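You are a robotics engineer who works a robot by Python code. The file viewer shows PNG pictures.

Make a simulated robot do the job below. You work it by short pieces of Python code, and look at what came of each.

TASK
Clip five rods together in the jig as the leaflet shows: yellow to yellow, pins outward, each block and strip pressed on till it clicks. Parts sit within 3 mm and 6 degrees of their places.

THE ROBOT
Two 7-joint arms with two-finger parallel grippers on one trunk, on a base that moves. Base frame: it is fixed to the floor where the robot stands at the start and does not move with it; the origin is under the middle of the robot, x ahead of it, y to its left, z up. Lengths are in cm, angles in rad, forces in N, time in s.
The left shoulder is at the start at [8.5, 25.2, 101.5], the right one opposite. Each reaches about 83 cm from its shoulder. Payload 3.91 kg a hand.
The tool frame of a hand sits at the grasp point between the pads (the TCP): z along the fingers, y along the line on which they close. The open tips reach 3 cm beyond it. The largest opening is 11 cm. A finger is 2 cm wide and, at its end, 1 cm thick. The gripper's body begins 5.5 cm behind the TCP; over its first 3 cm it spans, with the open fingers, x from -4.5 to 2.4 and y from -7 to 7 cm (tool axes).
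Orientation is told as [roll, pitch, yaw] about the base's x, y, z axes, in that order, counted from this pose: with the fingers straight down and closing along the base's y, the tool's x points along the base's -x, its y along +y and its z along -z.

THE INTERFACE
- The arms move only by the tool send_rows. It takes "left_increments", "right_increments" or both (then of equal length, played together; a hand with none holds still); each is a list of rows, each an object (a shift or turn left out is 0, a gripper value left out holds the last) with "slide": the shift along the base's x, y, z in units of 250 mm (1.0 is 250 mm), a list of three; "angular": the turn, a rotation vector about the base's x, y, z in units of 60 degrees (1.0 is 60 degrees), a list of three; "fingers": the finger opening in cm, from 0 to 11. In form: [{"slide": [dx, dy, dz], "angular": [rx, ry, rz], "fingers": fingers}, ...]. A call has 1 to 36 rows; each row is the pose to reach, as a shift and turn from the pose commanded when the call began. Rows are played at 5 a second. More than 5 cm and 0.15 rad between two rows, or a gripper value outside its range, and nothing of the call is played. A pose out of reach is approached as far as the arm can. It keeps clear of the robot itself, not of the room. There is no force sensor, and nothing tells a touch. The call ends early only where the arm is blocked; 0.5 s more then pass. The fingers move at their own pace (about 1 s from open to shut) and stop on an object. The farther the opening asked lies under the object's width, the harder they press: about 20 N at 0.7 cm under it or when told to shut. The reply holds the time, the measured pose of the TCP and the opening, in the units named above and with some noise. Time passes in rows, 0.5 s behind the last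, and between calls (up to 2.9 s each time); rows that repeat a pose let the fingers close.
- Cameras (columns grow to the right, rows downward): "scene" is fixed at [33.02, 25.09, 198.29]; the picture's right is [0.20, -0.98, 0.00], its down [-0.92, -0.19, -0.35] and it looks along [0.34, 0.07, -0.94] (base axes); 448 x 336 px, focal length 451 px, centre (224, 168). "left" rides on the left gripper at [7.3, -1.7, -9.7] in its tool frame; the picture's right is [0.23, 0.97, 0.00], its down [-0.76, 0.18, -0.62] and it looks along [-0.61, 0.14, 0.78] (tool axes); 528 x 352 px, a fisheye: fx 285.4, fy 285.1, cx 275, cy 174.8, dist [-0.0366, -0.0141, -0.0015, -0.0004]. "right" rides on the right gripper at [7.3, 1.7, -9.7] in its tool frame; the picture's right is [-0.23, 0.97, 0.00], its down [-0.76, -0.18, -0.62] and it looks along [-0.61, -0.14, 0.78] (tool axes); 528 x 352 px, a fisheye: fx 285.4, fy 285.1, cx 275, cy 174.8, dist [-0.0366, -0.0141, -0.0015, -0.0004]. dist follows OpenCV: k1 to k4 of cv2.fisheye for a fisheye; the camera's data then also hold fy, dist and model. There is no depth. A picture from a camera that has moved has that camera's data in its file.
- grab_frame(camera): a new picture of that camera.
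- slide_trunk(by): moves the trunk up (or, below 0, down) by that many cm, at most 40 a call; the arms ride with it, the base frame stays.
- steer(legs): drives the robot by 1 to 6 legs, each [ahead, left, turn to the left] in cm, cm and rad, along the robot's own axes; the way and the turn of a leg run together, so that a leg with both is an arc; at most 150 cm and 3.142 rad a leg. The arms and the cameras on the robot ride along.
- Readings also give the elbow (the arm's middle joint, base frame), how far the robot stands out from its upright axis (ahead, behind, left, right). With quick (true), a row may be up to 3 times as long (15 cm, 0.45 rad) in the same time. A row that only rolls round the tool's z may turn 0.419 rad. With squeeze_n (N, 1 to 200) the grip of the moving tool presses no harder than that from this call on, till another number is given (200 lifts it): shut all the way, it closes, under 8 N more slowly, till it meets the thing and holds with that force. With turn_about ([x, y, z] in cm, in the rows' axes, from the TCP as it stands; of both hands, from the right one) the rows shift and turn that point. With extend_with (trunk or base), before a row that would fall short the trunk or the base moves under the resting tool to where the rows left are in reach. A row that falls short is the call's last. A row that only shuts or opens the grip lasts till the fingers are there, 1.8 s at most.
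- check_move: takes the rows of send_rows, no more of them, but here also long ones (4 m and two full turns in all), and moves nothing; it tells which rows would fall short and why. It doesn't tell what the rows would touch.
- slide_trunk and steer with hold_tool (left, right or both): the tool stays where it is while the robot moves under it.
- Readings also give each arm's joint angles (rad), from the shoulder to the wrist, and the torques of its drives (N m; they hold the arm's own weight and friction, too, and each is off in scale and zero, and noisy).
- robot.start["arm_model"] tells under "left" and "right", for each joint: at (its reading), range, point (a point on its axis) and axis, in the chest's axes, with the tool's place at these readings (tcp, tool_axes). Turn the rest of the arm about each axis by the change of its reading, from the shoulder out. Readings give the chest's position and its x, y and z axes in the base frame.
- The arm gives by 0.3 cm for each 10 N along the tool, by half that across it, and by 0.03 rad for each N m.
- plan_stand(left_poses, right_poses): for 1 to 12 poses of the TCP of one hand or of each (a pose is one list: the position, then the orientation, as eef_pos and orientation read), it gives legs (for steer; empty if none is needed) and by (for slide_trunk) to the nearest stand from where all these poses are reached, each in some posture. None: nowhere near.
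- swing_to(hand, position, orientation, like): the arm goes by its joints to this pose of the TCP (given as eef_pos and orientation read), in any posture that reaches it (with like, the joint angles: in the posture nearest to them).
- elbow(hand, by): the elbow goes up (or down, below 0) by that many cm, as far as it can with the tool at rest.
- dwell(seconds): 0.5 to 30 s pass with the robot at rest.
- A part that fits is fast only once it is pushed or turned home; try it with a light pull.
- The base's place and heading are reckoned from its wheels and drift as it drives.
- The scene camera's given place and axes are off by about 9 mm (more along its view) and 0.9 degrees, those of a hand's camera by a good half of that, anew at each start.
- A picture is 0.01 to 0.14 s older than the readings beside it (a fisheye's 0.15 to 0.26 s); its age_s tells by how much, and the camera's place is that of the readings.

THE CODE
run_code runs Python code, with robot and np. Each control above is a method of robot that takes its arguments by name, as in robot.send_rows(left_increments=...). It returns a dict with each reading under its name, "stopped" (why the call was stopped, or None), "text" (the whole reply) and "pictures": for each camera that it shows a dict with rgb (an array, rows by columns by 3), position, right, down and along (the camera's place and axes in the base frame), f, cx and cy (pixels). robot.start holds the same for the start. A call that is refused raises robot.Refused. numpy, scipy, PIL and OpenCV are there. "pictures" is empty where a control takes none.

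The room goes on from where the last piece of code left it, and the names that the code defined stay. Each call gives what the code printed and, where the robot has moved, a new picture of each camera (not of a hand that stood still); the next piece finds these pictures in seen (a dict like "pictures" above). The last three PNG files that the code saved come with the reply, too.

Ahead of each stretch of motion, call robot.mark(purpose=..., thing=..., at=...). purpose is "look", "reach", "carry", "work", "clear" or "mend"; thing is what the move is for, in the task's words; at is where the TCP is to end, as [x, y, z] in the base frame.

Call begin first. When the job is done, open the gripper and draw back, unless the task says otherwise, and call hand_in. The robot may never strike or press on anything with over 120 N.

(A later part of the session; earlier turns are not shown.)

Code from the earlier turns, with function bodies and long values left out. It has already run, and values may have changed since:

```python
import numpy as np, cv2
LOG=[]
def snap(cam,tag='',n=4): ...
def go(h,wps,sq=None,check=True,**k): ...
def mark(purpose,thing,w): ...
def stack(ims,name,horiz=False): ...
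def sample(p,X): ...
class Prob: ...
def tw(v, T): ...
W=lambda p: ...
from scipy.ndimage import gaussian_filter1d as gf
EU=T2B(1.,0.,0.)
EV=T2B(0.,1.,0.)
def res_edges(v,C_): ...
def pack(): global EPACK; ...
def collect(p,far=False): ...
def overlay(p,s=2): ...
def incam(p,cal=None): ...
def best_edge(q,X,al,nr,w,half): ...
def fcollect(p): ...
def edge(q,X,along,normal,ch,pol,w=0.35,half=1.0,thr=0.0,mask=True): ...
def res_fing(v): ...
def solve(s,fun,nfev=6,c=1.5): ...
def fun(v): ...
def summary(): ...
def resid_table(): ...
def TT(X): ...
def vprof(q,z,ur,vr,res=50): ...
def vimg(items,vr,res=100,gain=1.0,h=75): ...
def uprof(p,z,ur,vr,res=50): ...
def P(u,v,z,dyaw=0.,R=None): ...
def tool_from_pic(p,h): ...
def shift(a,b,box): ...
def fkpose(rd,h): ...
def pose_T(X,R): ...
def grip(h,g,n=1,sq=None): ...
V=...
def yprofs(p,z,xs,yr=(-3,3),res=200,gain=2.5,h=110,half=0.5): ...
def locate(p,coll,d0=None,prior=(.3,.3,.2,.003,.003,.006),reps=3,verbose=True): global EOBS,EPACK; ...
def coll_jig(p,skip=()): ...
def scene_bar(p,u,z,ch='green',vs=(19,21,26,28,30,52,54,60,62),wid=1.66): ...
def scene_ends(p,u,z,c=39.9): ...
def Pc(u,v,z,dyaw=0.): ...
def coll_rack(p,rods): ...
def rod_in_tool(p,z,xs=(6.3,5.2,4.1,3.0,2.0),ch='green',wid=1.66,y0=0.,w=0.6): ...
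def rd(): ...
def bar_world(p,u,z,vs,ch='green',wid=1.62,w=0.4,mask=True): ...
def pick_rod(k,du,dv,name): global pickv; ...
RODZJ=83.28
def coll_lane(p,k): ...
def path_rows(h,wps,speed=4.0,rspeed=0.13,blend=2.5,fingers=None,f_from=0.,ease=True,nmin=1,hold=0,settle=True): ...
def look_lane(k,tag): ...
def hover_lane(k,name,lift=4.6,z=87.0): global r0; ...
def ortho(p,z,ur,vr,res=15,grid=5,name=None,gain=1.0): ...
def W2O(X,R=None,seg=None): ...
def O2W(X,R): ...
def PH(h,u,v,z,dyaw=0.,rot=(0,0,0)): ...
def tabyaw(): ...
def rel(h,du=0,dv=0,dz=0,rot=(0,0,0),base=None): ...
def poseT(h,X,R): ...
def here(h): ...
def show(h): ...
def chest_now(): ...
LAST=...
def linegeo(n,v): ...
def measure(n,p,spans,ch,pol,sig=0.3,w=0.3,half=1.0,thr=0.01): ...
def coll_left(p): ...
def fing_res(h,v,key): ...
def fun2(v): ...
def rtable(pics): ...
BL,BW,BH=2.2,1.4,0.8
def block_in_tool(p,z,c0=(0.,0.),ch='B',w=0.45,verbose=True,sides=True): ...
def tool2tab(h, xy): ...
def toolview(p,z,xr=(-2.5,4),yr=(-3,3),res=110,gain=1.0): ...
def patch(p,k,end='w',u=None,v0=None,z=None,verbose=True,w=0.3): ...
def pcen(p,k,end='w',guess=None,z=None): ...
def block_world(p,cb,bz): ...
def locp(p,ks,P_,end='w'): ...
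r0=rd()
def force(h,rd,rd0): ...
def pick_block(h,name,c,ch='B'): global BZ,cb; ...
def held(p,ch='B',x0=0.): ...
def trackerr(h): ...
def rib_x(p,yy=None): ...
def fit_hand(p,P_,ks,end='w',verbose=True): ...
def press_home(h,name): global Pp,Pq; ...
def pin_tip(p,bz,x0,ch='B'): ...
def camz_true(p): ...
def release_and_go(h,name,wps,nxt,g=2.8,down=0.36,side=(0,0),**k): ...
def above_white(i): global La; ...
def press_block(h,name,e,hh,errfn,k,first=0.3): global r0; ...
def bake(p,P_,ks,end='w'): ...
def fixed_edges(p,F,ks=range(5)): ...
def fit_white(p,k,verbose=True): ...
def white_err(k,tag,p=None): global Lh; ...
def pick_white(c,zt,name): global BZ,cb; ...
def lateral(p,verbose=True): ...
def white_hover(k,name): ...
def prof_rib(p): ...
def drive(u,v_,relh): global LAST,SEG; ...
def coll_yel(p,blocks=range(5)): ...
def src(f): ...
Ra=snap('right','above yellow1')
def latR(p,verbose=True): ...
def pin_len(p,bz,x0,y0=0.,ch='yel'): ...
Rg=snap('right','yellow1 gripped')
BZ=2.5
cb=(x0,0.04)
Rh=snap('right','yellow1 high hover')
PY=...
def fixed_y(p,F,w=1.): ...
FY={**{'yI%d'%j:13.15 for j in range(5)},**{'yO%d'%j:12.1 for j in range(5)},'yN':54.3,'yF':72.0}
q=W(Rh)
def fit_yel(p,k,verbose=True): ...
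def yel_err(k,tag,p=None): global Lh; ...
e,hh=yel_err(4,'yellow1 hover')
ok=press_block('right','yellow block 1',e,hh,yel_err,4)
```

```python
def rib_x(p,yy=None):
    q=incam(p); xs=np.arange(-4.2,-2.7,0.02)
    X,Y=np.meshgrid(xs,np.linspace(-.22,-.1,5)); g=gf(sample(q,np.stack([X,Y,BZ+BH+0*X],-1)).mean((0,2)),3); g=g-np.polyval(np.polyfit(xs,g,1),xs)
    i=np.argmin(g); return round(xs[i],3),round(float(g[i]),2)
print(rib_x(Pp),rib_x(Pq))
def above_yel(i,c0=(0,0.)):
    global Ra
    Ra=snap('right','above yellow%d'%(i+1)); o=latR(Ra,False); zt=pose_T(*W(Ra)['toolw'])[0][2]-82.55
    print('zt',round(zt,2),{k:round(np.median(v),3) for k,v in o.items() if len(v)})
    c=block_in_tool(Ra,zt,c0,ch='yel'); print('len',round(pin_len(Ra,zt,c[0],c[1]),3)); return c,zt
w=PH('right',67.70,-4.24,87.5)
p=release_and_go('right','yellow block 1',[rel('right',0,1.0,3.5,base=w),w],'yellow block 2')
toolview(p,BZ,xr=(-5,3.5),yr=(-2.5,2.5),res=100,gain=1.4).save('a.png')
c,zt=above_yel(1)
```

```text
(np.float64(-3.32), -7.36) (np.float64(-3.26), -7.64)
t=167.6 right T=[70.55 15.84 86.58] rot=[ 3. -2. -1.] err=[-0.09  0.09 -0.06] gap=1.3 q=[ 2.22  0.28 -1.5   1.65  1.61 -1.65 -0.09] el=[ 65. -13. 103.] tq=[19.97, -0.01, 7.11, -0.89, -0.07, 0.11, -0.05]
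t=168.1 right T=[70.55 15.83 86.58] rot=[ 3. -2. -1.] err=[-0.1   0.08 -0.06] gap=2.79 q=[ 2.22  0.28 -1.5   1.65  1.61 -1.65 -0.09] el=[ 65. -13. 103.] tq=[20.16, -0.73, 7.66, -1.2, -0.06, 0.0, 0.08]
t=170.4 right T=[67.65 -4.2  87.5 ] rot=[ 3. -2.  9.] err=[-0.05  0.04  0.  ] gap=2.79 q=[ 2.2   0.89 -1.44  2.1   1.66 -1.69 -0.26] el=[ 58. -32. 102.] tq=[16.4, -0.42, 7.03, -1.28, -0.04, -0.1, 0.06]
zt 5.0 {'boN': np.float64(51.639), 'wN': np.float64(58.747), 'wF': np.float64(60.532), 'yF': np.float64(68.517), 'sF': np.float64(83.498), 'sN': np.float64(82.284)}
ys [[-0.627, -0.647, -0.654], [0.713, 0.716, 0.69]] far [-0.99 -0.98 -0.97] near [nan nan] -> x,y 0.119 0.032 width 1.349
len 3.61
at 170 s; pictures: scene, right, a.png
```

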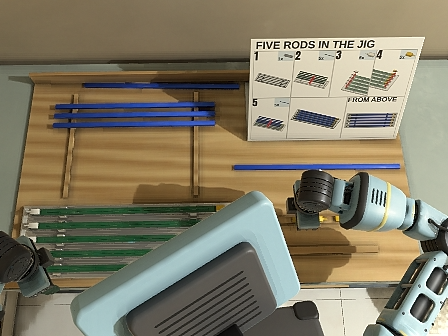

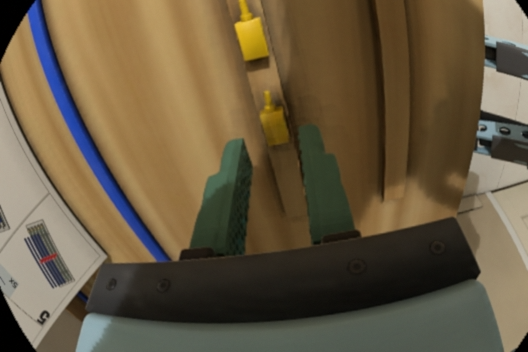

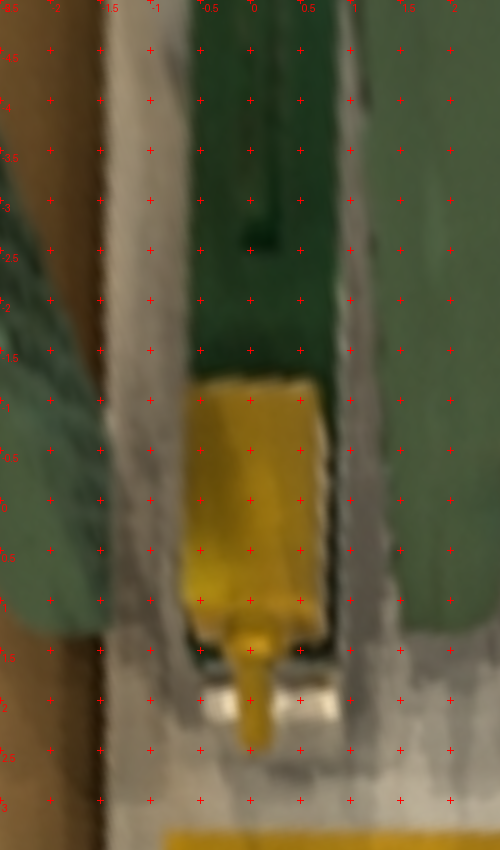

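```python
def pick_yel(c,zt,name):
    global BZ,cb,Rg
    d=tool2tab('right',(c[0],c[1]-0.04))
    go('right',[rel('right',d[0],d[1],2.45-zt)],speed=1.2,settle=False)
    grip('right',0.); assert 1.2<LAST['right_finger_gap']<1.5
    Rg=p=snap('right',name+' gripped'); b1=pose_T(*W(p)['toolw'])[0][2]-82.55; BZ=b1
    x0,xf=held(p,'yel'); ln=pin_len(p,BZ,x0); b2=b1+(3.614/ln-1)*12.6 if np.isfinite(ln) else b1
    BZ=0.6*b1+0.4*b2; x0,xf=held(p,'yel'); cb=(x0,0.04); print('held',round(x0,3),xf,'BZ',round(b1,3),round(b2,3),round(BZ,3),'len',round(ln,3))
def yel_hover(k,name):
    w=PH('right',PY[k][0],PY[k][1]+cb[0],RODZJ+BH+BZ+0.75)
    mark('carry',name,rel('right',0,0,-0.75,base=w))
    go('right',[rel('right',0,0,5.5),rel('right',0,0,3.2,base=w),w],speed=4.2,blend=3.0,hold=1)
    return yel_err(k,name+' hover')
print(pose_T(*W(Rg)['toolw']))
pick_yel(c,zt,'yellow block 2')
e,hh=yel_hover(3,'yellow block 2')
ortho(W(Lh),RODZJ,(61,73),(12,20),res=90,grid=0.5,name='b.png',gain=1.5)
```

```text
(array([67.71,  1.33, 84.93]), array([-1.83,  1.29, -3.82]))
t=171.5 right T=[67.77 -4.29 85.07] rot=[ 2. -2.  7.] err=[0.06 0.07 0.12] gap=2.79 q=[ 2.15  0.9  -1.46  2.1   1.6  -1.66 -0.27] el=[ 58. -32. 101.] tq=[16.22, -0.34, 7.22, -1.13, -0.07, -0.09, -0.02]
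t=172.1 right T=[67.77 -4.28 85.08] rot=[ 3. -2.  7.] err=[0.06 0.08 0.13] gap=1.27 q=[ 2.15  0.9  -1.46  2.1   1.6  -1.66 -0.27] el=[ 58. -32. 101.] tq=[15.9, -0.17, 6.54, -0.87, -0.05, 0.0, 0.02]
held -0.194 [-1.28 -1.3  -1.3 ] BZ 2.474 2.547 2.503 len 3.593
t=174.6 right T=[66.62 15.43 87.27] rot=[ 3. -2.  7.] err=[-0.2  -0.06 -0.06] gap=1.27 q=[ 2.22  0.3  -1.48  1.79  1.63 -1.66  0.03] el=[ 65. -14. 103.] tq=[18.82, 0.11, 7.79, -0.86, 0.01, 0.01, 0.04]
cam offset [0.058, 0.044, -0.025] yaw -0.4 {'p0.0': -0.5, 'p0.1': -0.1, 'p1.2': 0.6, 'p1.3': -0.3, 'p2.4': -0.3, 'p2.5': -0.3, 'yI0.6': 0.2, 'yO0.7': 0.1, 'yI1.8': 0.3, 'yO1.9': -0.1, 'yI2.10': 0.3, 'yO2.11': 0.5, 'yI3.12': -0.2, 'yO3.13': 0.1, 'yI4.14': -0.2, 'yO4.15': 0.2, 'yN.16': 0.1, 'yF.17': 0.4}
block [66.74 15.71 83.99] needs [0.083, -0.028] height 0.71 held -0.216 tool yaw 6.1
at 175 s; pictures: scene, right, b.png
```

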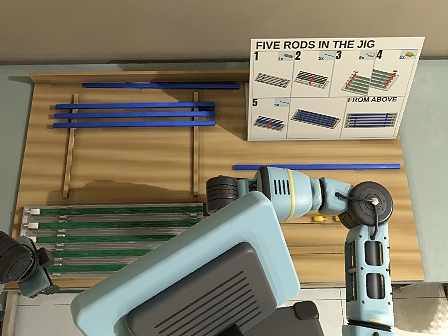

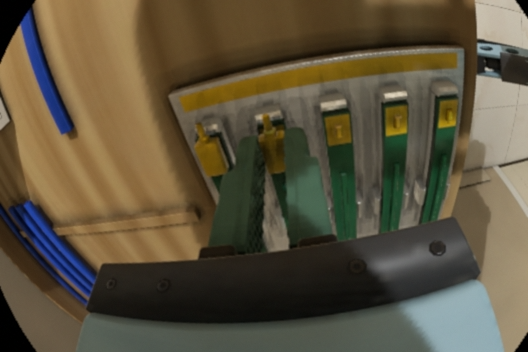

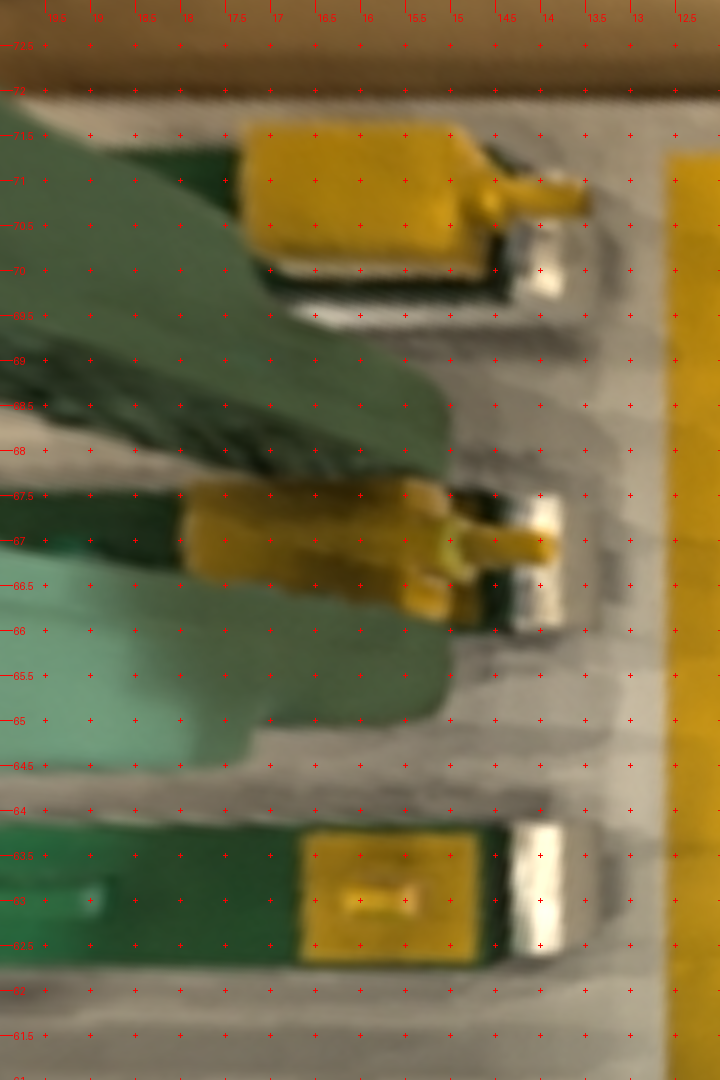

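```python
cb=(-0.21,0.04); e=e+np.array([0,-0.015])
ok=press_block('right','yellow block 2',e,hh,yel_err,3); print(ok)
```

```text
t=175.6 right T=[66.95 15.52 86.55] rot=[ 7. -2.  9.] err=[0.05 0.07 0.04] gap=1.27 q=[ 2.23  0.31 -1.5   1.8   1.63 -1.64  0.02] el=[ 65. -14. 104.] tq=[17.0, 1.08, 6.23, -1.11, -0.02, -0.68, 0.04]
F [-0.22  3.28  4.01]
cam offset [-0.01, -0.128, 0.014] yaw -0.4 {'p0.0': -0.6, 'p0.1': -0.2, 'p1.2': 0.5, 'p1.3': -0.2, 'p2.4': 0.1, 'p2.5': 0.1, 'yI0.6': 0.5, 'yO0.7': -0.4, 'yI1.8': 0.4, 'yO1.9': -0.4, 'yI2.10': 0.2, 'yO2.11': 0.3, 'yI3.12': 0.1, 'yO3.13': 0.3, 'yI4.14': -0.0, 'yO4.15': -0.4, 'yN.16': 0.2, 'yF.17': -0.3}
block [66.83 15.69 83.24] needs [-0.012, -0.006] height -0.04 held -0.222 tool yaw 7.9
t=176.7 right T=[66.93 15.51 86.52] rot=[ 7. -8.  8.] err=[0.03 0.06 0.97] gap=1.27 q=[ 2.23  0.31 -1.5   1.8   1.63 -1.64  0.02] el=[ 65. -14. 103.] tq=[8.66, -0.15, 0.26, -0.57, -0.19, 0.05, 0.05]
F [-0.89 -0.84 25.2 ]
t=177.8 right T=[66.83 15.56 86.76] rot=[ 7. -2.  8.] err=[-0.07  0.11 -0.11] gap=1.27 q=[ 2.23  0.31 -1.49  1.8   1.64 -1.64  0.02] el=[ 65. -14. 103.] tq=[19.39, 0.43, 7.73, -1.38, -0.08, -0.76, 0.06]
rose 0.24 rib (np.float64(-3.52), -14.4) (np.float64(-3.5), -15.21)
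cam offset [-0.079, -0.028, -0.073] yaw -0.3 {'p0.0': -0.1, 'p0.1': -0.8, 'p1.2': -0.0, 'p1.3': 0.3, 'p2.4': -0.1, 'p2.5': 0.2, 'yI0.6': 0.7, 'yO0.7': 0.0, 'yI1.8': 0.4, 'yO1.9': -0.5, 'yI2.10': 0.4, 'yO2.11': -0.0, 'yI3.12': -0.1, 'yO3.13': 0.1, 'yI4.14': -0.4, 'yO4.15': -0.2, 'yN.16': 0.2, 'yF.17': 0.3}
block [66.85 15.73 83.16] needs [-0.031, -0.041] height -0.12 held -0.22 tool yaw 6.1
True
at 178 s; pictures: scene, right, a.png
```

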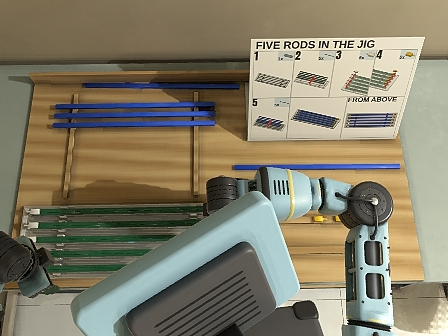

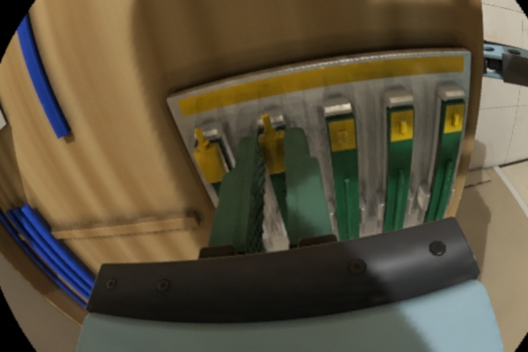

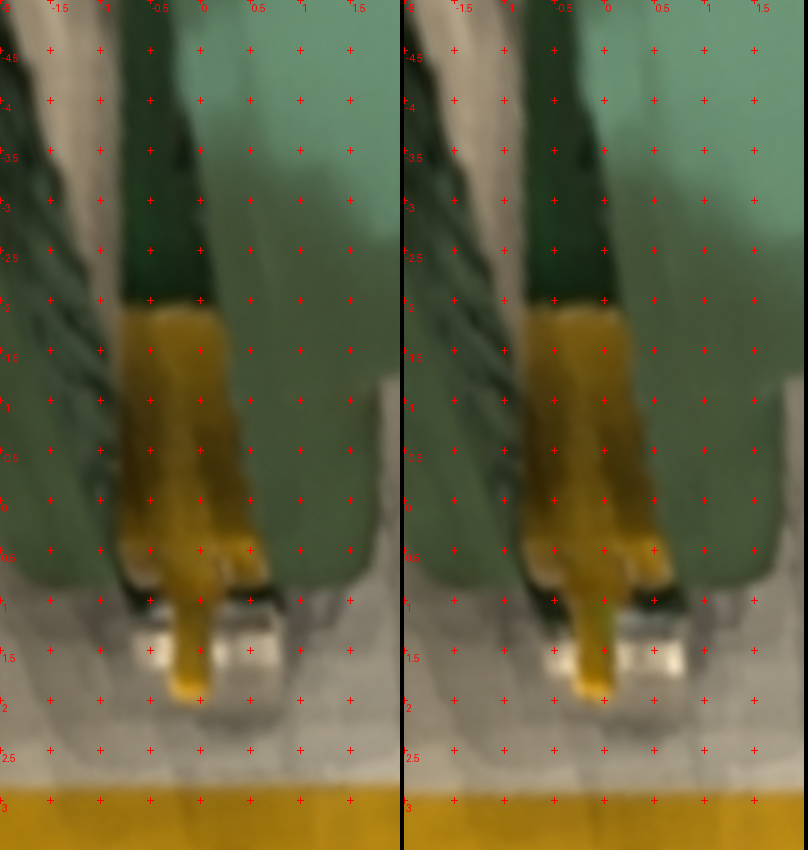

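```python
w=PH('right',67.70,-9.88,87.5)
p=release_and_go('right','yellow block 2',[rel('right',0,1.0,3.5,base=w),w],'yellow block 3',down=0.3)
toolview(p,BZ,xr=(-5,3.5),yr=(-2.5,2.5),res=100,gain=1.4).save('a.png')
c,zt=above_yel(2)
```

```text
t=178.4 right T=[66.84 15.54 86.58] rot=[ 7. -2.  8.] err=[-0.06  0.1   0.01] gap=1.27 q=[ 2.23  0.31 -1.49  1.8   1.63 -1.64  0.02] el=[ 65. -14. 103.] tq=[18.61, 1.1, 6.62, -1.15, 0.0, -0.54, 0.12]
t=179.0 right T=[66.95 15.36 86.59] rot=[-5. -2.  7.] err=[ 0.04 -0.08  0.02] gap=2.8 q=[ 2.23  0.31 -1.5   1.79  1.63 -1.65  0.02] el=[ 65. -14. 103.] tq=[19.9, -0.26, 7.59, -1.52, 0.02, -0.03, 0.11]
t=181.8 right T=[67.64 -9.88 87.31] rot=[-5. -2.  9.] err=[-0.06  0.   -0.19] gap=2.8 q=[ 2.19  1.06 -1.41  2.13  1.66 -1.71 -0.39] el=[ 54. -36. 102.] tq=[14.99, -0.23, 6.87, -1.52, 0.01, -0.07, 0.04]
zt 4.79 {'boN': np.float64(51.717), 'wN': np.float64(58.816), 'wF': np.float64(60.607), 'yF': np.float64(68.564), 'sF': np.float64(83.454), 'sN': np.float64(82.241)}
ys [[-0.709, -0.719, -0.724], [0.616, 0.627, 0.62]] far [-1.09 -1.08 -1.08] near [1.15  nan] -> x,y 0.013 -0.048 width 1.338
len 3.585
at 182 s; pictures: scene, right, a.png
```

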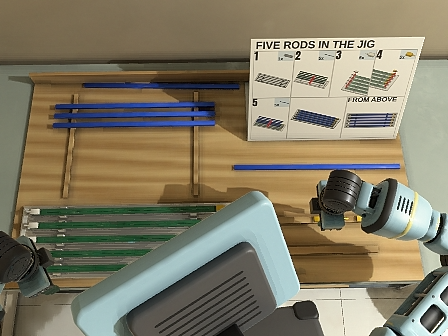

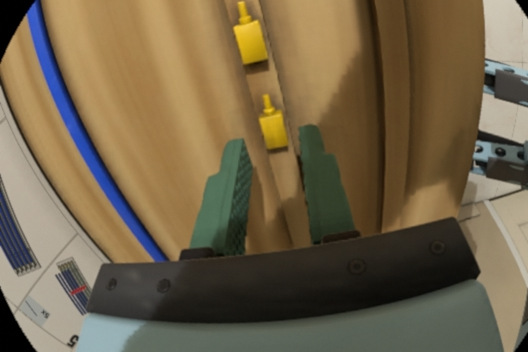

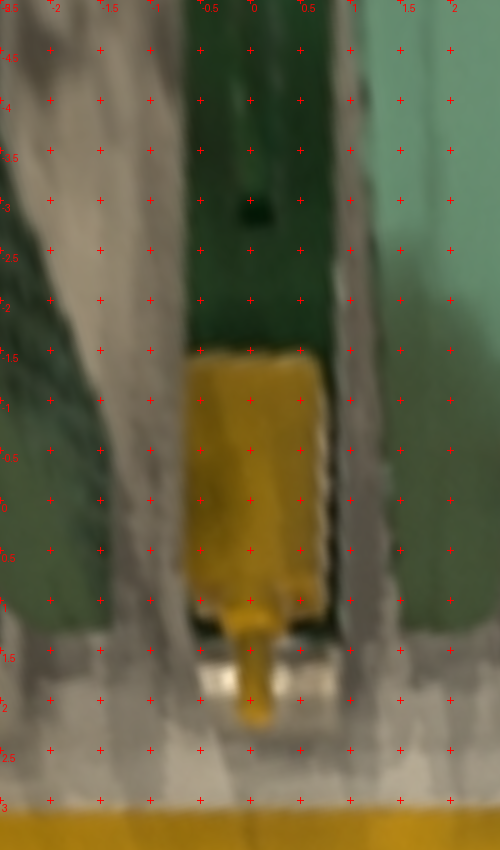

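```python
pick_yel(c,zt+0.04,'yellow block 3')
e,hh=yel_hover(2,'yellow block 3')
ortho(W(Lh),RODZJ,(57,69),(12,20),res=90,grid=0.5,name='b.png',gain=1.5)
```

```text
t=182.7 right T=[67.67 -9.86 85.21] rot=[-5. -2.  7.] err=[-0.12  0.03  0.09] gap=2.8 q=[ 2.14  1.06 -1.43  2.13  1.61 -1.67 -0.4 ] el=[ 54. -36. 101.] tq=[14.47, 0.42, 7.25, -0.65, -0.09, 0.0, 0.07]
t=183.7 right T=[67.66 -9.86 85.22] rot=[-5. -2.  7.] err=[-0.13  0.03  0.1 ] gap=1.27 q=[ 2.14  1.06 -1.43  2.13  1.61 -1.67 -0.4 ] el=[ 54. -36. 101.] tq=[14.46, -0.35, 6.6, -1.43, -0.01, -0.02, 0.03]
held -0.11 [-1.21 -1.21 -1.22] BZ 2.672 2.476 2.594 len 3.671
t=186.6 right T=[62.99 15.55 87.47] rot=[0. 0. 9.] err=[-0.12 -0.04  0.05] gap=1.26 q=[ 2.22  0.3  -1.48  1.92  1.65 -1.66  0.15] el=[ 65. -14. 103.] tq=[18.04, -1.0, 7.49, -1.39, -0.17, 0.05, 0.01]
cam offset [0.004, 0.016, -0.092] yaw -1.5 {'p0.0': 0.1, 'p0.1': -0.3, 'p1.2': -0.6, 'p1.3': -0.1, 'yI0.4': 0.3, 'yO0.5': -0.3, 'yI1.6': 0.6, 'yO1.7': -0.1, 'yI2.8': 0.1, 'yO2.9': 0.7, 'yI3.10': -0.0, 'yO3.11': -0.3, 'yI4.12': -0.3, 'yO4.13': 0.1, 'yN.14': 0.4, 'yF.15': 0.6}
block [62.95 15.58 83.95] needs [0.154, 0.125] height 0.67 held -0.14 tool yaw 6.2
at 187 s; pictures: scene, right, b.png
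```

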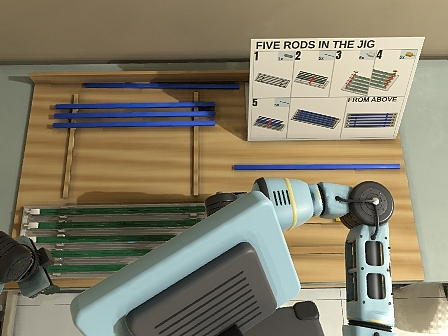

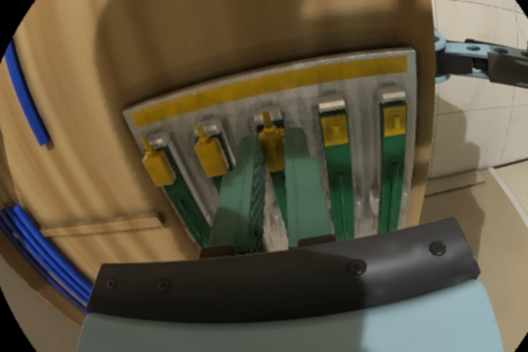

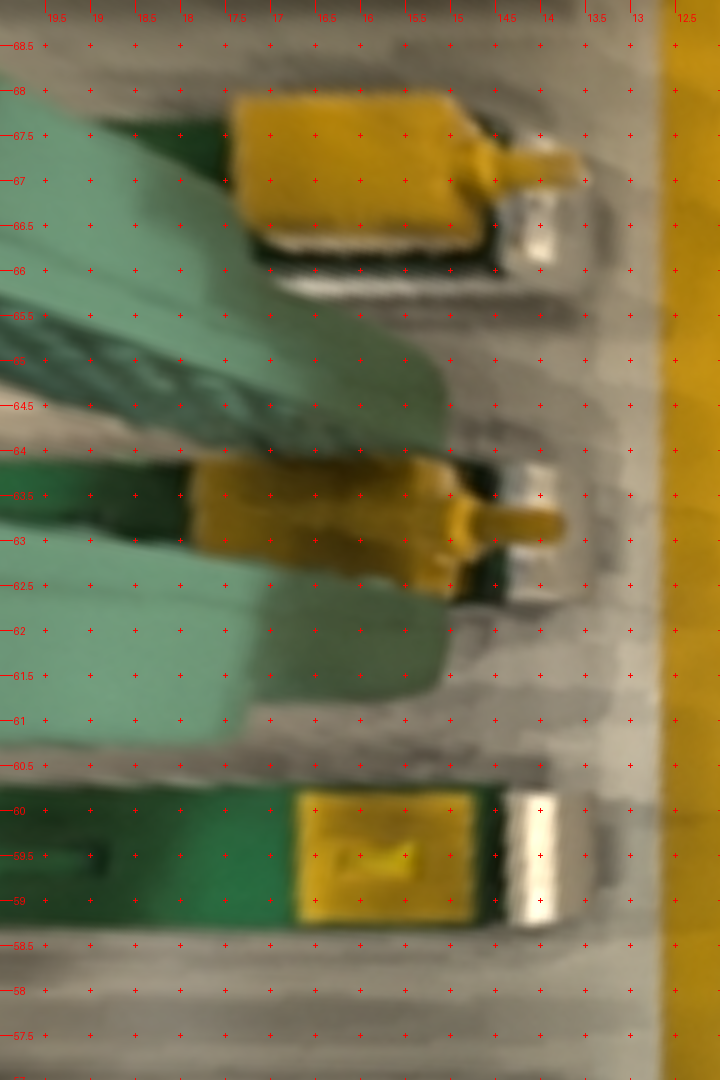

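```python
G=[p for p in LOG if p['cam']=='right' and 'yellow' in p['tag'] and ('gripped' in p['tag'] or 'above' in p['tag'])]
for p in G:
    o=latR(p,False); m={k:np.median(v) for k,v in o.items() if len(v)}; z=pose_T(*W(p)['toolw'])[0][2]; cv=TT(W(p)['position'])[1]
    print(p['tag'],round(z,2),{k:round(m[k]-m['wF'],3) for k in m},round(cv,1))
stack([toolview(p,2.5,xr=(-2,8.5),yr=(-1.5,1.5),res=90,gain=1.4) for p in G if 'gripped' in p['tag']],'a.png',True)
for p in G:
    if 'gripped' in p['tag']:
        z=pose_T(*W(p)['toolw'])[0][2]-82.55
        c_=block_in_tool(p,z,(5.6,0),ch='yel'); print(z,pin_len(p,z,*c_))
```

```text
above yellow1 87.45 {'boN': np.float64(-8.849), 'wN': np.float64(-1.773), 'wF': np.float64(0.0), 'yF': np.float64(8.034), 'sF': np.float64(22.913), 'sN': np.float64(21.72)} -6.8
yellow1 gripped 84.93 {'boN': np.float64(-8.838), 'wN': np.float64(-1.781), 'wF': np.float64(0.0), 'yF': np.float64(8.038), 'sF': np.float64(22.932), 'sN': np.float64(21.702)} -6.8
above yellow2 87.55 {'boN': np.float64(-8.893), 'wN': np.float64(-1.785), 'wF': np.float64(0.0), 'yF': np.float64(7.985), 'sF': np.float64(22.966), 'sN': np.float64(21.752)} -12.5
yellow block 2 gripped 85.02 {'boN': np.float64(-8.902), 'wN': np.float64(-1.794), 'wF': np.float64(0.0), 'yF': np.float64(8.042), 'sF': np.float64(23.013), 'sN': np.float64(21.802)} -12.6
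above yellow3 87.34 {'boN': np.float64(-8.89), 'wN': np.float64(-1.791), 'wF': np.float64(0.0), 'yF': np.float64(7.957), 'sF': np.float64(22.848), 'sN': np.float64(21.634)} -18.1
yellow block 3 gripped 85.22 {'boN': np.float64(-8.956), 'wN': np.float64(-1.805), 'wF': np.float64(0.0), 'yF': np.float64(8.062), 'sF': np.float64(23.035), 'sN': np.float64(21.82)} -18.0
ys [[-0.578, -0.576, -0.587], [0.802, 0.788, 0.788]] far [4.54 4.54 4.54] near [6.74 6.75] -> x,y 5.641 0.106 width 1.373
2.377590864645825 nan
ys [[-0.475, -0.475, -0.474], [0.876, 0.888, 0.885]] far [4.39 4.38 4.4 ] near [6.63 6.65] -> x,y 5.49 0.204 width 1.358
2.4735020258275 nan
ys [[-0.575, -0.571, -0.574], [0.791, 0.79, 0.794]] far [4.42 4.41 4.43] near [6.66 6.69] -> x,y 5.52 0.109 width 1.366
2.672350517264107 nan
at 187 s; pictures: a.png
```

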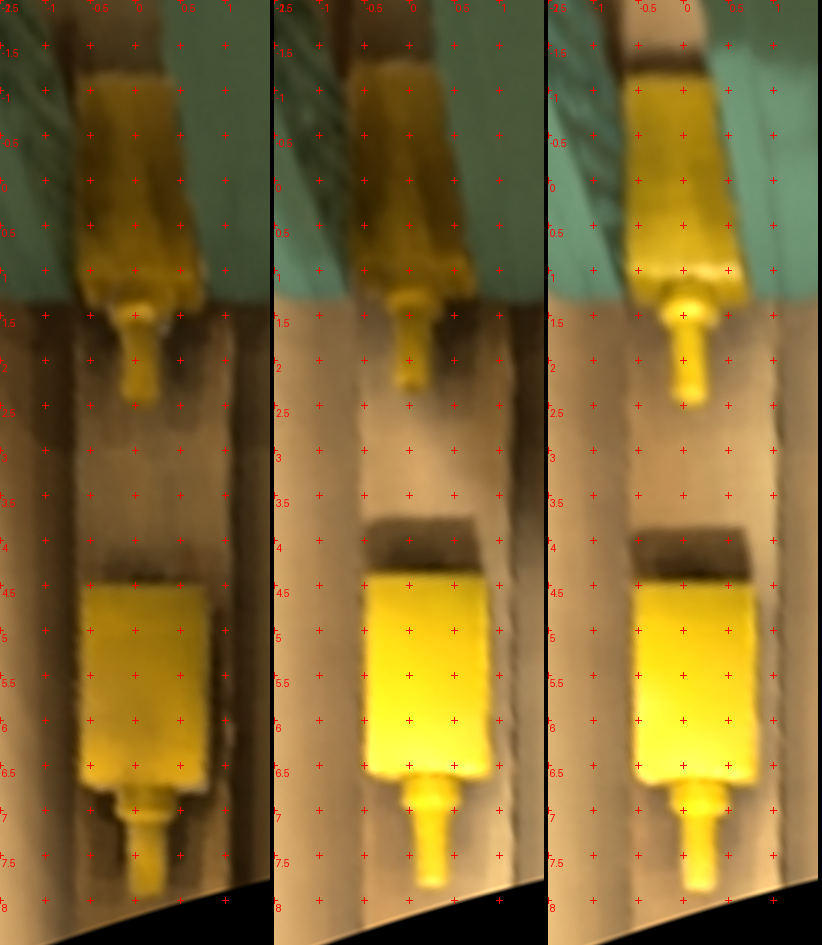

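```python
cb=(-0.135,0.04); e=np.array([0.13,0.10])
ok=press_block('right','yellow block 3',e,hh,yel_err,2); print(ok)
```

```text
t=187.5 right T=[63.13 15.57 86.72] rot=[-1. -0.  9.] err=[-0.1  -0.12 -0.03] gap=1.26 q=[ 2.22  0.3  -1.48  1.91  1.64 -1.65  0.14] el=[ 65. -14. 103.] tq=[18.02, -0.73, 7.21, -1.38, -0.15, 0.07, 0.03]
F [-0.08  0.16  0.41]
cam offset [-0.007, -0.018, -0.046] yaw -2.2 {'p0.0': -0.0, 'p0.1': -0.7, 'p1.2': -0.7, 'p1.3': -0.3, 'yI0.4': 0.8, 'yO0.5': 0.3, 'yI1.6': 0.6, 'yO1.7': -0.4, 'yI2.8': 0.1, 'yO2.9': 0.6, 'yI3.10': -0.1, 'yO3.11': 0.1, 'yI4.12': -0.2, 'yO4.13': -0.1, 'yN.14': 0.6, 'yF.15': 0.9}
block [63.15 15.73 83.31] needs [-0.043, -0.034] height 0.03 held -0.144 tool yaw 6.3
t=188.6 right T=[63.22 15.81 86.56] rot=[ 2. -5.  6.] err=[-0.02  0.12  0.84] gap=1.27 q=[ 2.21  0.3  -1.48  1.91  1.63 -1.65  0.14] el=[ 65. -14. 103.] tq=[9.81, -0.83, 0.96, -0.93, -0.25, 0.63, 0.08]
F [-0.45 -2.41 22.65]
t=189.7 right T=[63.19 15.64 86.77] rot=[-2. -1.  8.] err=[-0.04 -0.05 -0.14] gap=1.26 q=[ 2.21  0.3  -1.48  1.9   1.63 -1.66  0.14] el=[ 65. -14. 103.] tq=[18.64, -0.68, 7.49, -1.3, -0.14, 0.0, 0.05]
rose 0.21 rib (np.float64(-3.78), -4.8) (np.float64(-3.74), -5.37)
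cam offset [-0.007, -0.117, -0.055] yaw -0.7 {'p0.0': -0.0, 'p0.1': -0.4, 'p1.2': -0.9, 'p1.3': -0.2, 'yI0.4': 0.7, 'yO0.5': 0.2, 'yI1.6': 0.5, 'yO1.7': -0.3, 'yI2.8': 0.2, 'yO2.9': 0.7, 'yI3.10': -0.1, 'yO3.11': 0.1, 'yI4.12': -0.5, 'yO4.13': -0.1, 'yN.14': 0.9, 'yF.15': 0.8}
block [63.16 15.77 83.18] needs [-0.059, -0.067] height -0.1 held -0.158 tool yaw 4.8
True
at 190 s; pictures: scene, right, a.png
```

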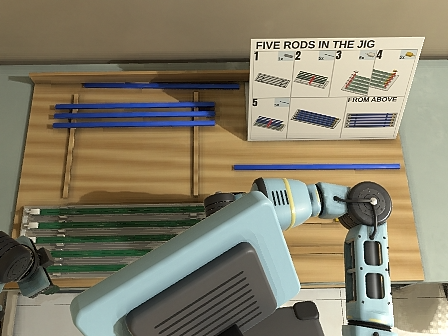

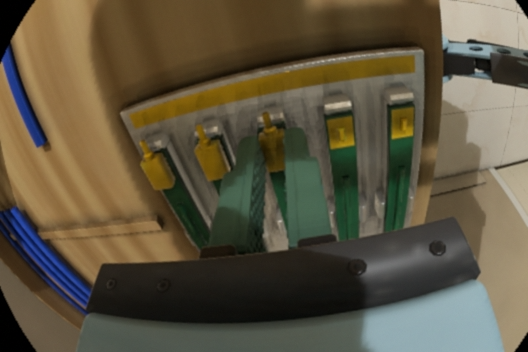

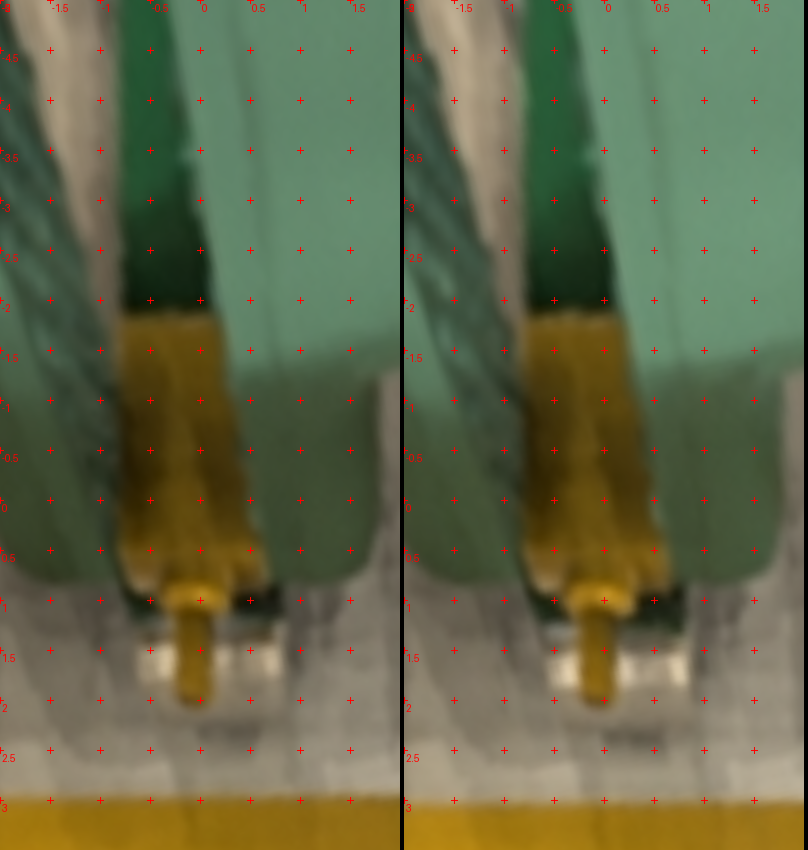

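```python
yel_err(2,'',Pq)
def rib_prof(p,y=(-.25,-.1),xs=np.arange(-4.4,-2.4,0.02)):
    q=incam(p); X,Y=np.meshgrid(xs,np.linspace(*y,5)); return gf(sample(q,np.stack([X,Y,BZ+BH+0*X],-1)).mean((0,2)),2)
xs=np.arange(-4.4,-2.4,0.02)
for p in(Pp,Pq):
    g=rib_prof(p); g=g-gf(g,15); print(xs[10+np.argmax(g[10:-10])].round(2),g.max().round(1))
stack([toolview(p,BZ+BH,xr=(-4.5,-1.5),yr=(-1,.5),res=200,gain=1.6) for p in(Pp,Pq)],'a.png',True)
```

```text
cam offset [0.055, -0.018, -0.071] yaw -0.9 {'p0.0': -0.3, 'p0.1': -0.2, 'p1.2': -0.4, 'p1.3': -0.3, 'yI0.4': 0.6, 'yO0.5': -0.0, 'yI1.6': 0.4, 'yO1.7': -0.4, 'yI2.8': 0.1, 'yO2.9': 0.6, 'yI3.10': -0.0, 'yO3.11': 0.1, 'yI4.12': -0.5, 'yO4.13': 0.1, 'yN.14': 0.8, 'yF.15': 0.6}
block [63.2  15.79 83.3 ] needs [-0.097, -0.086] height 0.02 held -0.159 tool yaw 6.4
-3.46 8.8
-3.44 8.7
at 190 s; pictures: a.png
```

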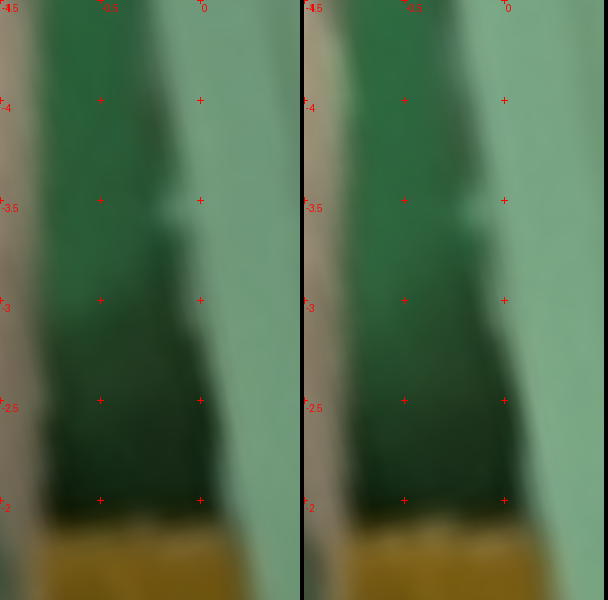

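```python
go('right',[rel('right',0,0,0.33)],speed=0.7,ease=False,hold=1); Pq=snap('right','yellow block 3 pulled more')
yel_err(2,'',Pq)
for p in(Pp,Pq):
    g=rib_prof(p); g=g-gf(g,15); print(xs[10+np.argmax(g[10:-10])].round(2),g.max().round(1))
stack([toolview(p,BZ+BH,xr=(-5,3.5),yr=(-2,2),res=100,gain=1.4) for p in(Pp,Pq)],'a.png',True)
```

```text
t=190.6 right T=[63.21 15.68 87.22] rot=[-3. -1.  8.] err=[-0.02 -0.01 -0.02] gap=1.26 q=[ 2.22  0.3  -1.48  1.9   1.64 -1.66  0.14] el=[ 65. -14. 103.] tq=[18.66, -0.95, 7.78, -1.36, -0.1, 0.03, 0.04]
cam offset [-0.037, -0.059, -0.078] yaw -0.7 {'p0.0': 0.2, 'p0.1': -0.4, 'p1.2': -0.8, 'p1.3': 0.2, 'yI0.4': 0.2, 'yO0.5': -0.0, 'yI1.6': 0.6, 'yO1.7': -0.2, 'yI2.8': 0.1, 'yO2.9': 0.3, 'yI3.10': -0.1, 'yO3.11': 0.1, 'yI4.12': -0.4, 'yO4.13': -0.1, 'yN.14': 0.6, 'yF.15': 0.6}
block [63.2  15.74 83.74] needs [-0.091, -0.042] height 0.46 held -0.157 tool yaw 6.3
-3.46 8.8
-3.44 10.7
at 191 s; pictures: scene, right, a.png
```

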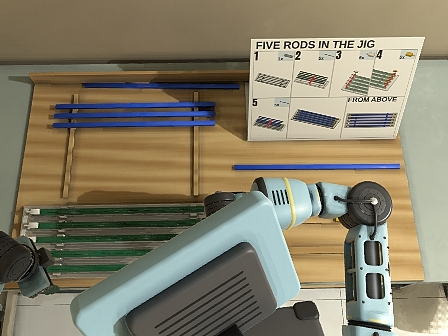

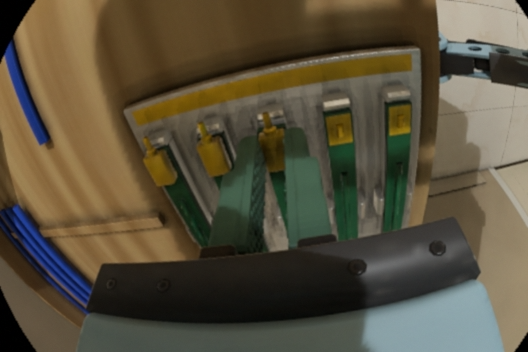

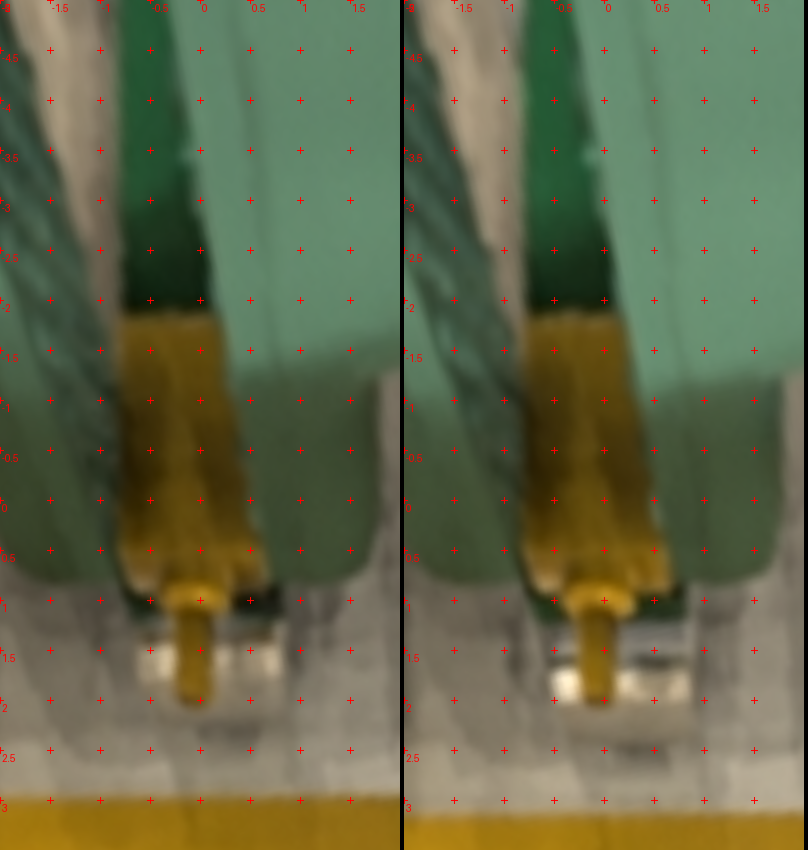

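```python
def press_home(h,name):
    global Pp,Pq
    go(h,[rel(h,0,0,trackerr(h)[2]-1.0)],speed=0.45,ease=False); print('F',force(h,LAST,r0)); Pp=snap(h,name+' pressed'); z1=here(h)[0][2]
    go(h,[rel(h,0,0,trackerr(h)[2]+0.52)],speed=0.8,ease=False,hold=1); Pq=snap(h,name+' pulled'); z2=here(h)[0][2]
    print('rose',round(z2-z1,2),'rib',rib_x(Pp),rib_x(Pq))
    stack([toolview(p,BZ+BH,xr=(-5,3.5),yr=(-2,2),res=100,gain=1.4) for p in(Pp,Pq)],'a.png',True)
    return True
w=PH('right',67.68,-15.52,87.5)
p=release_and_go('right','yellow block 3',[rel('right',0,1.0,3.5,base=w),w],'yellow block 4',down=0.58,side=(-0.05,0))
toolview(p,BZ,xr=(-5,3.5),yr=(-2.5,2.5),res=100,gain=1.4).save('a.png')
c,zt=above_yel(3)
```

```text
t=191.4 right T=[63.17 15.7  86.76] rot=[ 0. -1.  8.] err=[-0.02  0.01  0.1 ] gap=1.26 q=[ 2.21  0.3  -1.48  1.9   1.63 -1.66  0.14] el=[ 65. -14. 103.] tq=[17.53, -0.58, 7.22, -1.14, -0.19, -0.01, 0.03]
t=192.0 right T=[63.29 15.71 86.6 ] rot=[ 0. -1.  8.] err=[ 0.11  0.02 -0.06] gap=2.84 q=[ 2.21  0.3  -1.48  1.91  1.63 -1.66  0.14] el=[ 65. -14. 103.] tq=[17.98, 0.19, 7.52, -0.95, -0.08, -0.05, 0.07]
t=194.9 right T=[ 67.78 -15.55  87.53] rot=[ 0. -2.  8.] err=[ 0.1  -0.03  0.03] gap=2.84 q=[ 2.12  1.2  -1.35  2.11  1.64 -1.72 -0.56] el=[ 50. -39. 101.] tq=[13.38, 0.31, 7.06, -1.2, -0.03, -0.11, 0.04]
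zt 5.0 {'boN': np.float64(51.585), 'wN': np.float64(58.69), 'wF': np.float64(60.471), 'yF': np.float64(68.416), 'sF': np.float64(83.297), 'sN': np.float64(82.087)}
ys [[-0.449, -0.445, -0.454], [0.893, 0.894, 0.905]] far [-1.14 -1.14 -1.13] near [nan nan] -> x,y -0.038 0.224 width 1.347
len 3.549
at 195 s; pictures: scene, right, a.png
```

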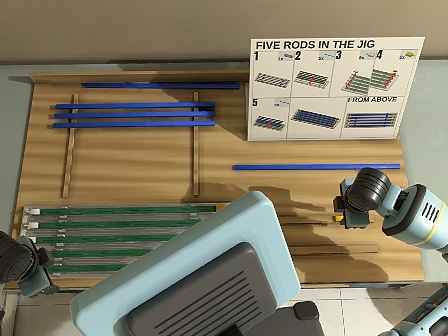

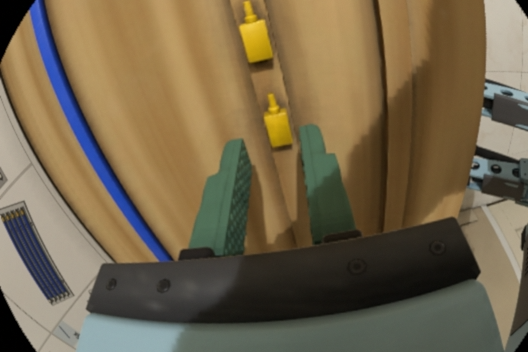

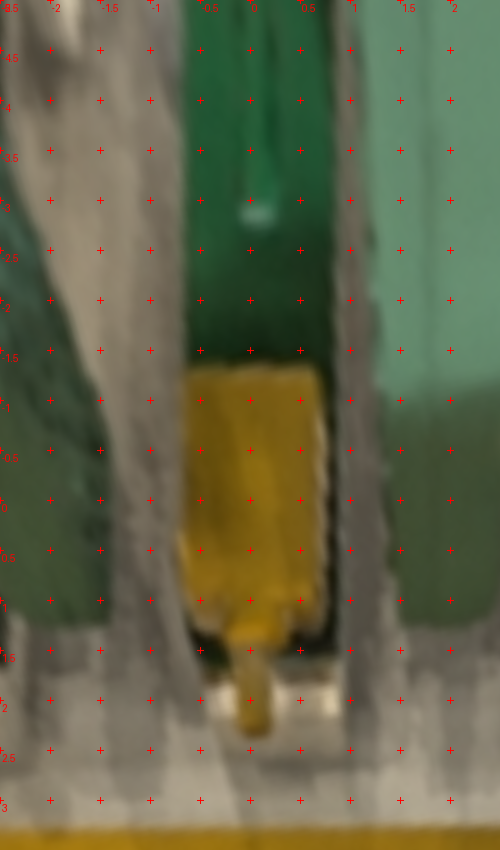

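```python
def pick_yel(c,zt,name):
    global BZ,cb,Rg
    d=tool2tab('right',(c[0],c[1]-0.04))
    go('right',[rel('right',d[0],d[1],2.42-zt)],speed=1.2,settle=False)
    grip('right',0.); assert 1.2<LAST['right_finger_gap']<1.5
    Rg=p=snap('right',name+' gripped'); b0=pose_T(*W(p)['toolw'])[0][2]-82.55
    o=latR(p,False); b1=b0-((np.median(o['wF'])-np.median(o['boN']))/8.838-1)*14; BZ=b1
    x0,xf=held(p,'yel'); ln=pin_len(p,BZ,x0); b2=b1+(3.614/ln-1)*12.6 if np.isfinite(ln) else b1
    BZ=(0.5*b1+0.3*b2+0.2*b0)+0.1; x0,xf=held(p,'yel'); cb=(x0,0.04); print('held',round(x0,3),xf,'BZ',round(b0,3),round(b1,3),round(b2,3),round(BZ,3),'len',round(ln,3))
pick_yel(c,zt,'yellow block 4')
e,hh=yel_hover(1,'yellow block 4')
ortho(W(Lh),RODZJ,(53,65),(12,20),res=90,grid=0.5,name='b.png',gain=1.5)
```

```text
t=196.0 right T=[ 67.61 -15.47  84.94] rot=[ 0. -1.  8.] err=[0.12 0.01 0.02] gap=2.84 q=[ 2.09  1.22 -1.4   2.13  1.59 -1.66 -0.56] el=[ 50. -39. 101.] tq=[12.74, 1.22, 6.88, -0.6, -0.16, 0.07, 0.06]
t=196.6 right T=[ 67.6  -15.47  84.94] rot=[ 0. -1.  8.] err=[0.1  0.02 0.02] gap=1.3 q=[ 2.08  1.22 -1.4   2.13  1.59 -1.66 -0.56] el=[ 50. -39. 101.] tq=[12.88, 0.63, 6.63, -0.82, -0.09, -0.08, 0.1]
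held -0.074 [-1.17 -1.18 -1.18] BZ 2.334 2.273 2.334 2.403 len 3.596
t=199.7 right T=[59.58 15.63 87.26] rot=[ 0. -1.  8.] err=[0.06 0.02 0.03] gap=1.3 q=[ 2.2   0.29 -1.47  2.01  1.64 -1.66  0.26] el=[ 65. -14. 104.] tq=[17.8, 0.2, 7.25, -1.29, -0.03, -0.09, 0.03]
cam offset [0.07, -0.04, -0.046] yaw -1.2 {'p0.0': -0.5, 'p0.1': 0.3, 'yI0.2': 0.1, 'yO0.3': -0.6, 'yI1.4': 0.3, 'yO1.5': -0.5, 'yI2.6': 0.0, 'yO2.7': 0.3, 'yI3.8': -0.2, 'yO3.9': -0.0, 'yN.10': 1.0}
block [59.5  15.63 83.97] needs [0.01, 0.051] height 0.69 held -0.096 tool yaw 6.8
at 200 s; pictures: scene, right, b.png
```

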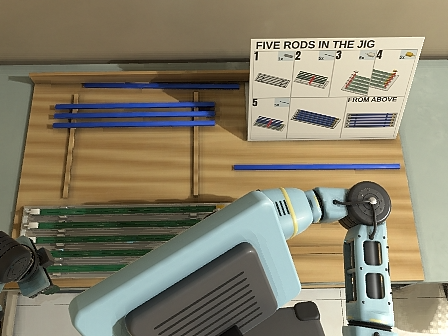

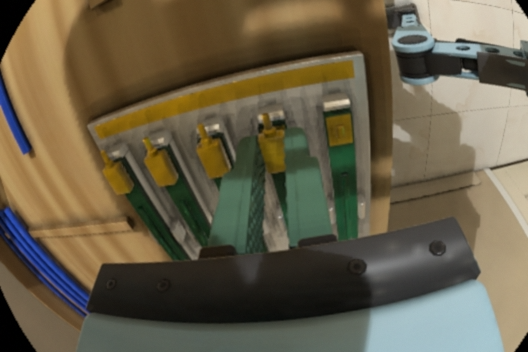

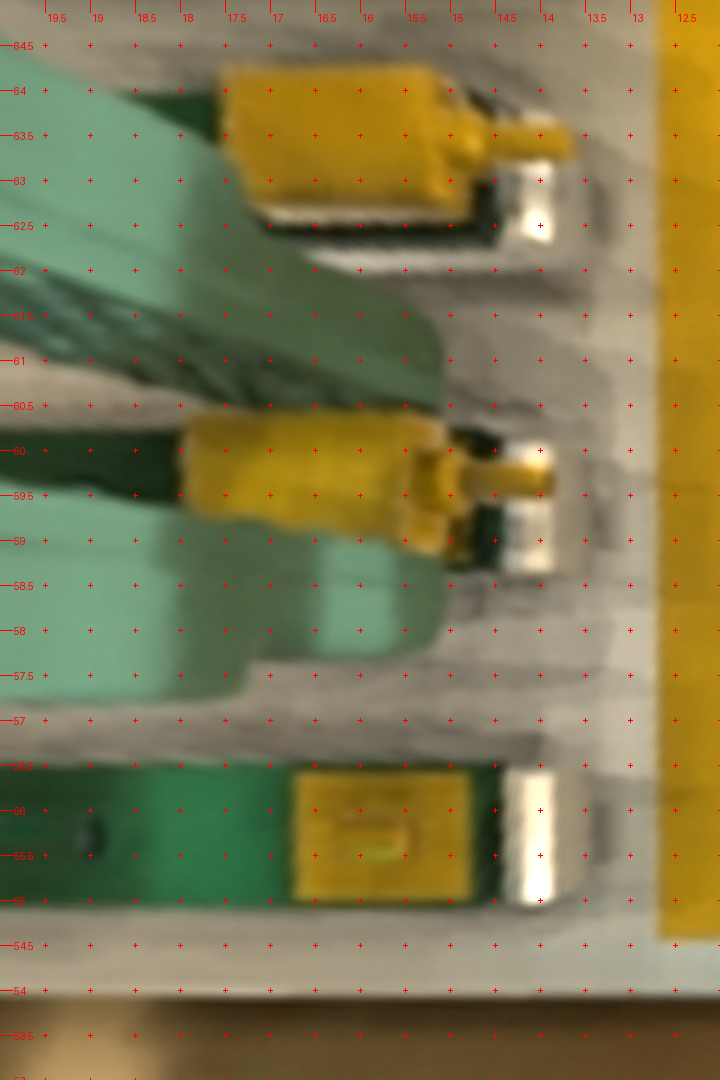

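```python
Lh4=Lh
cb=(-0.09,0.04); e=np.array([0.01,0.035])
ok=press_block('right','yellow block 4',e,hh,yel_err,1); print(ok)
```

```text
t=200.6 right T=[59.6  15.69 86.54] rot=[5. 0. 6.] err=[0.08 0.05 0.02] gap=1.3 q=[ 2.19  0.29 -1.48  2.02  1.62 -1.65  0.26] el=[ 65. -14. 103.] tq=[16.32, 0.06, 6.38, -1.2, 0.14, -0.64, 0.04]
F [0.57 2.27 2.92]
cam offset [-0.048, -0.137, -0.019] yaw 0.4 {'p0.0': -0.4, 'p0.1': 0.1, 'yI0.2': 0.3, 'yO0.3': -0.4, 'yI1.4': 0.3, 'yO1.5': -0.3, 'yI2.6': 0.1, 'yO2.7': 0.4, 'yI3.8': -0.2, 'yO3.9': -0.4, 'yN.10': 0.9}
block [59.48 15.64 83.31] needs [0.036, 0.042] height 0.03 held -0.097 tool yaw 7.4
t=201.7 right T=[59.55 15.59 86.4 ] rot=[ 4. -6.  9.] err=[ 0.02 -0.05  0.86] gap=1.3 q=[ 2.18  0.29 -1.48  2.02  1.62 -1.65  0.26] el=[ 65. -14. 103.] tq=[10.12, -1.1, 0.24, -1.08, -0.26, 0.3, 0.09]
F [-0.13 -2.88 24.19]
t=202.8 right T=[59.52 15.63 86.93] rot=[0. 0. 8.] err=[ 0.   -0.02  0.01] gap=1.3 q=[ 2.19  0.29 -1.47  2.01  1.63 -1.66  0.26] el=[ 65. -14. 103.] tq=[17.56, -0.44, 8.01, -1.25, -0.08, 0.01, 0.08]
rose 0.53 rib (np.float64(-3.38), -19.39) (np.float64(-3.38), -14.93)
cam offset [0.008, -0.042, -0.015] yaw -0.9 {'p0.0': -0.6, 'p0.1': 0.1, 'yI0.2': 0.4, 'yO0.3': -0.7, 'yI1.4': 0.4, 'yO1.5': -0.3, 'yI2.6': 0.0, 'yO2.7': 0.5, 'yI3.8': -0.2, 'yO3.9': -0.3, 'yN.10': 1.1}
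block [59.49 15.69 83.22] needs [0.02, -0.006] height -0.06 held -0.107 tool yaw 7.3
True
at 203 s; pictures: scene, right, a.png
```

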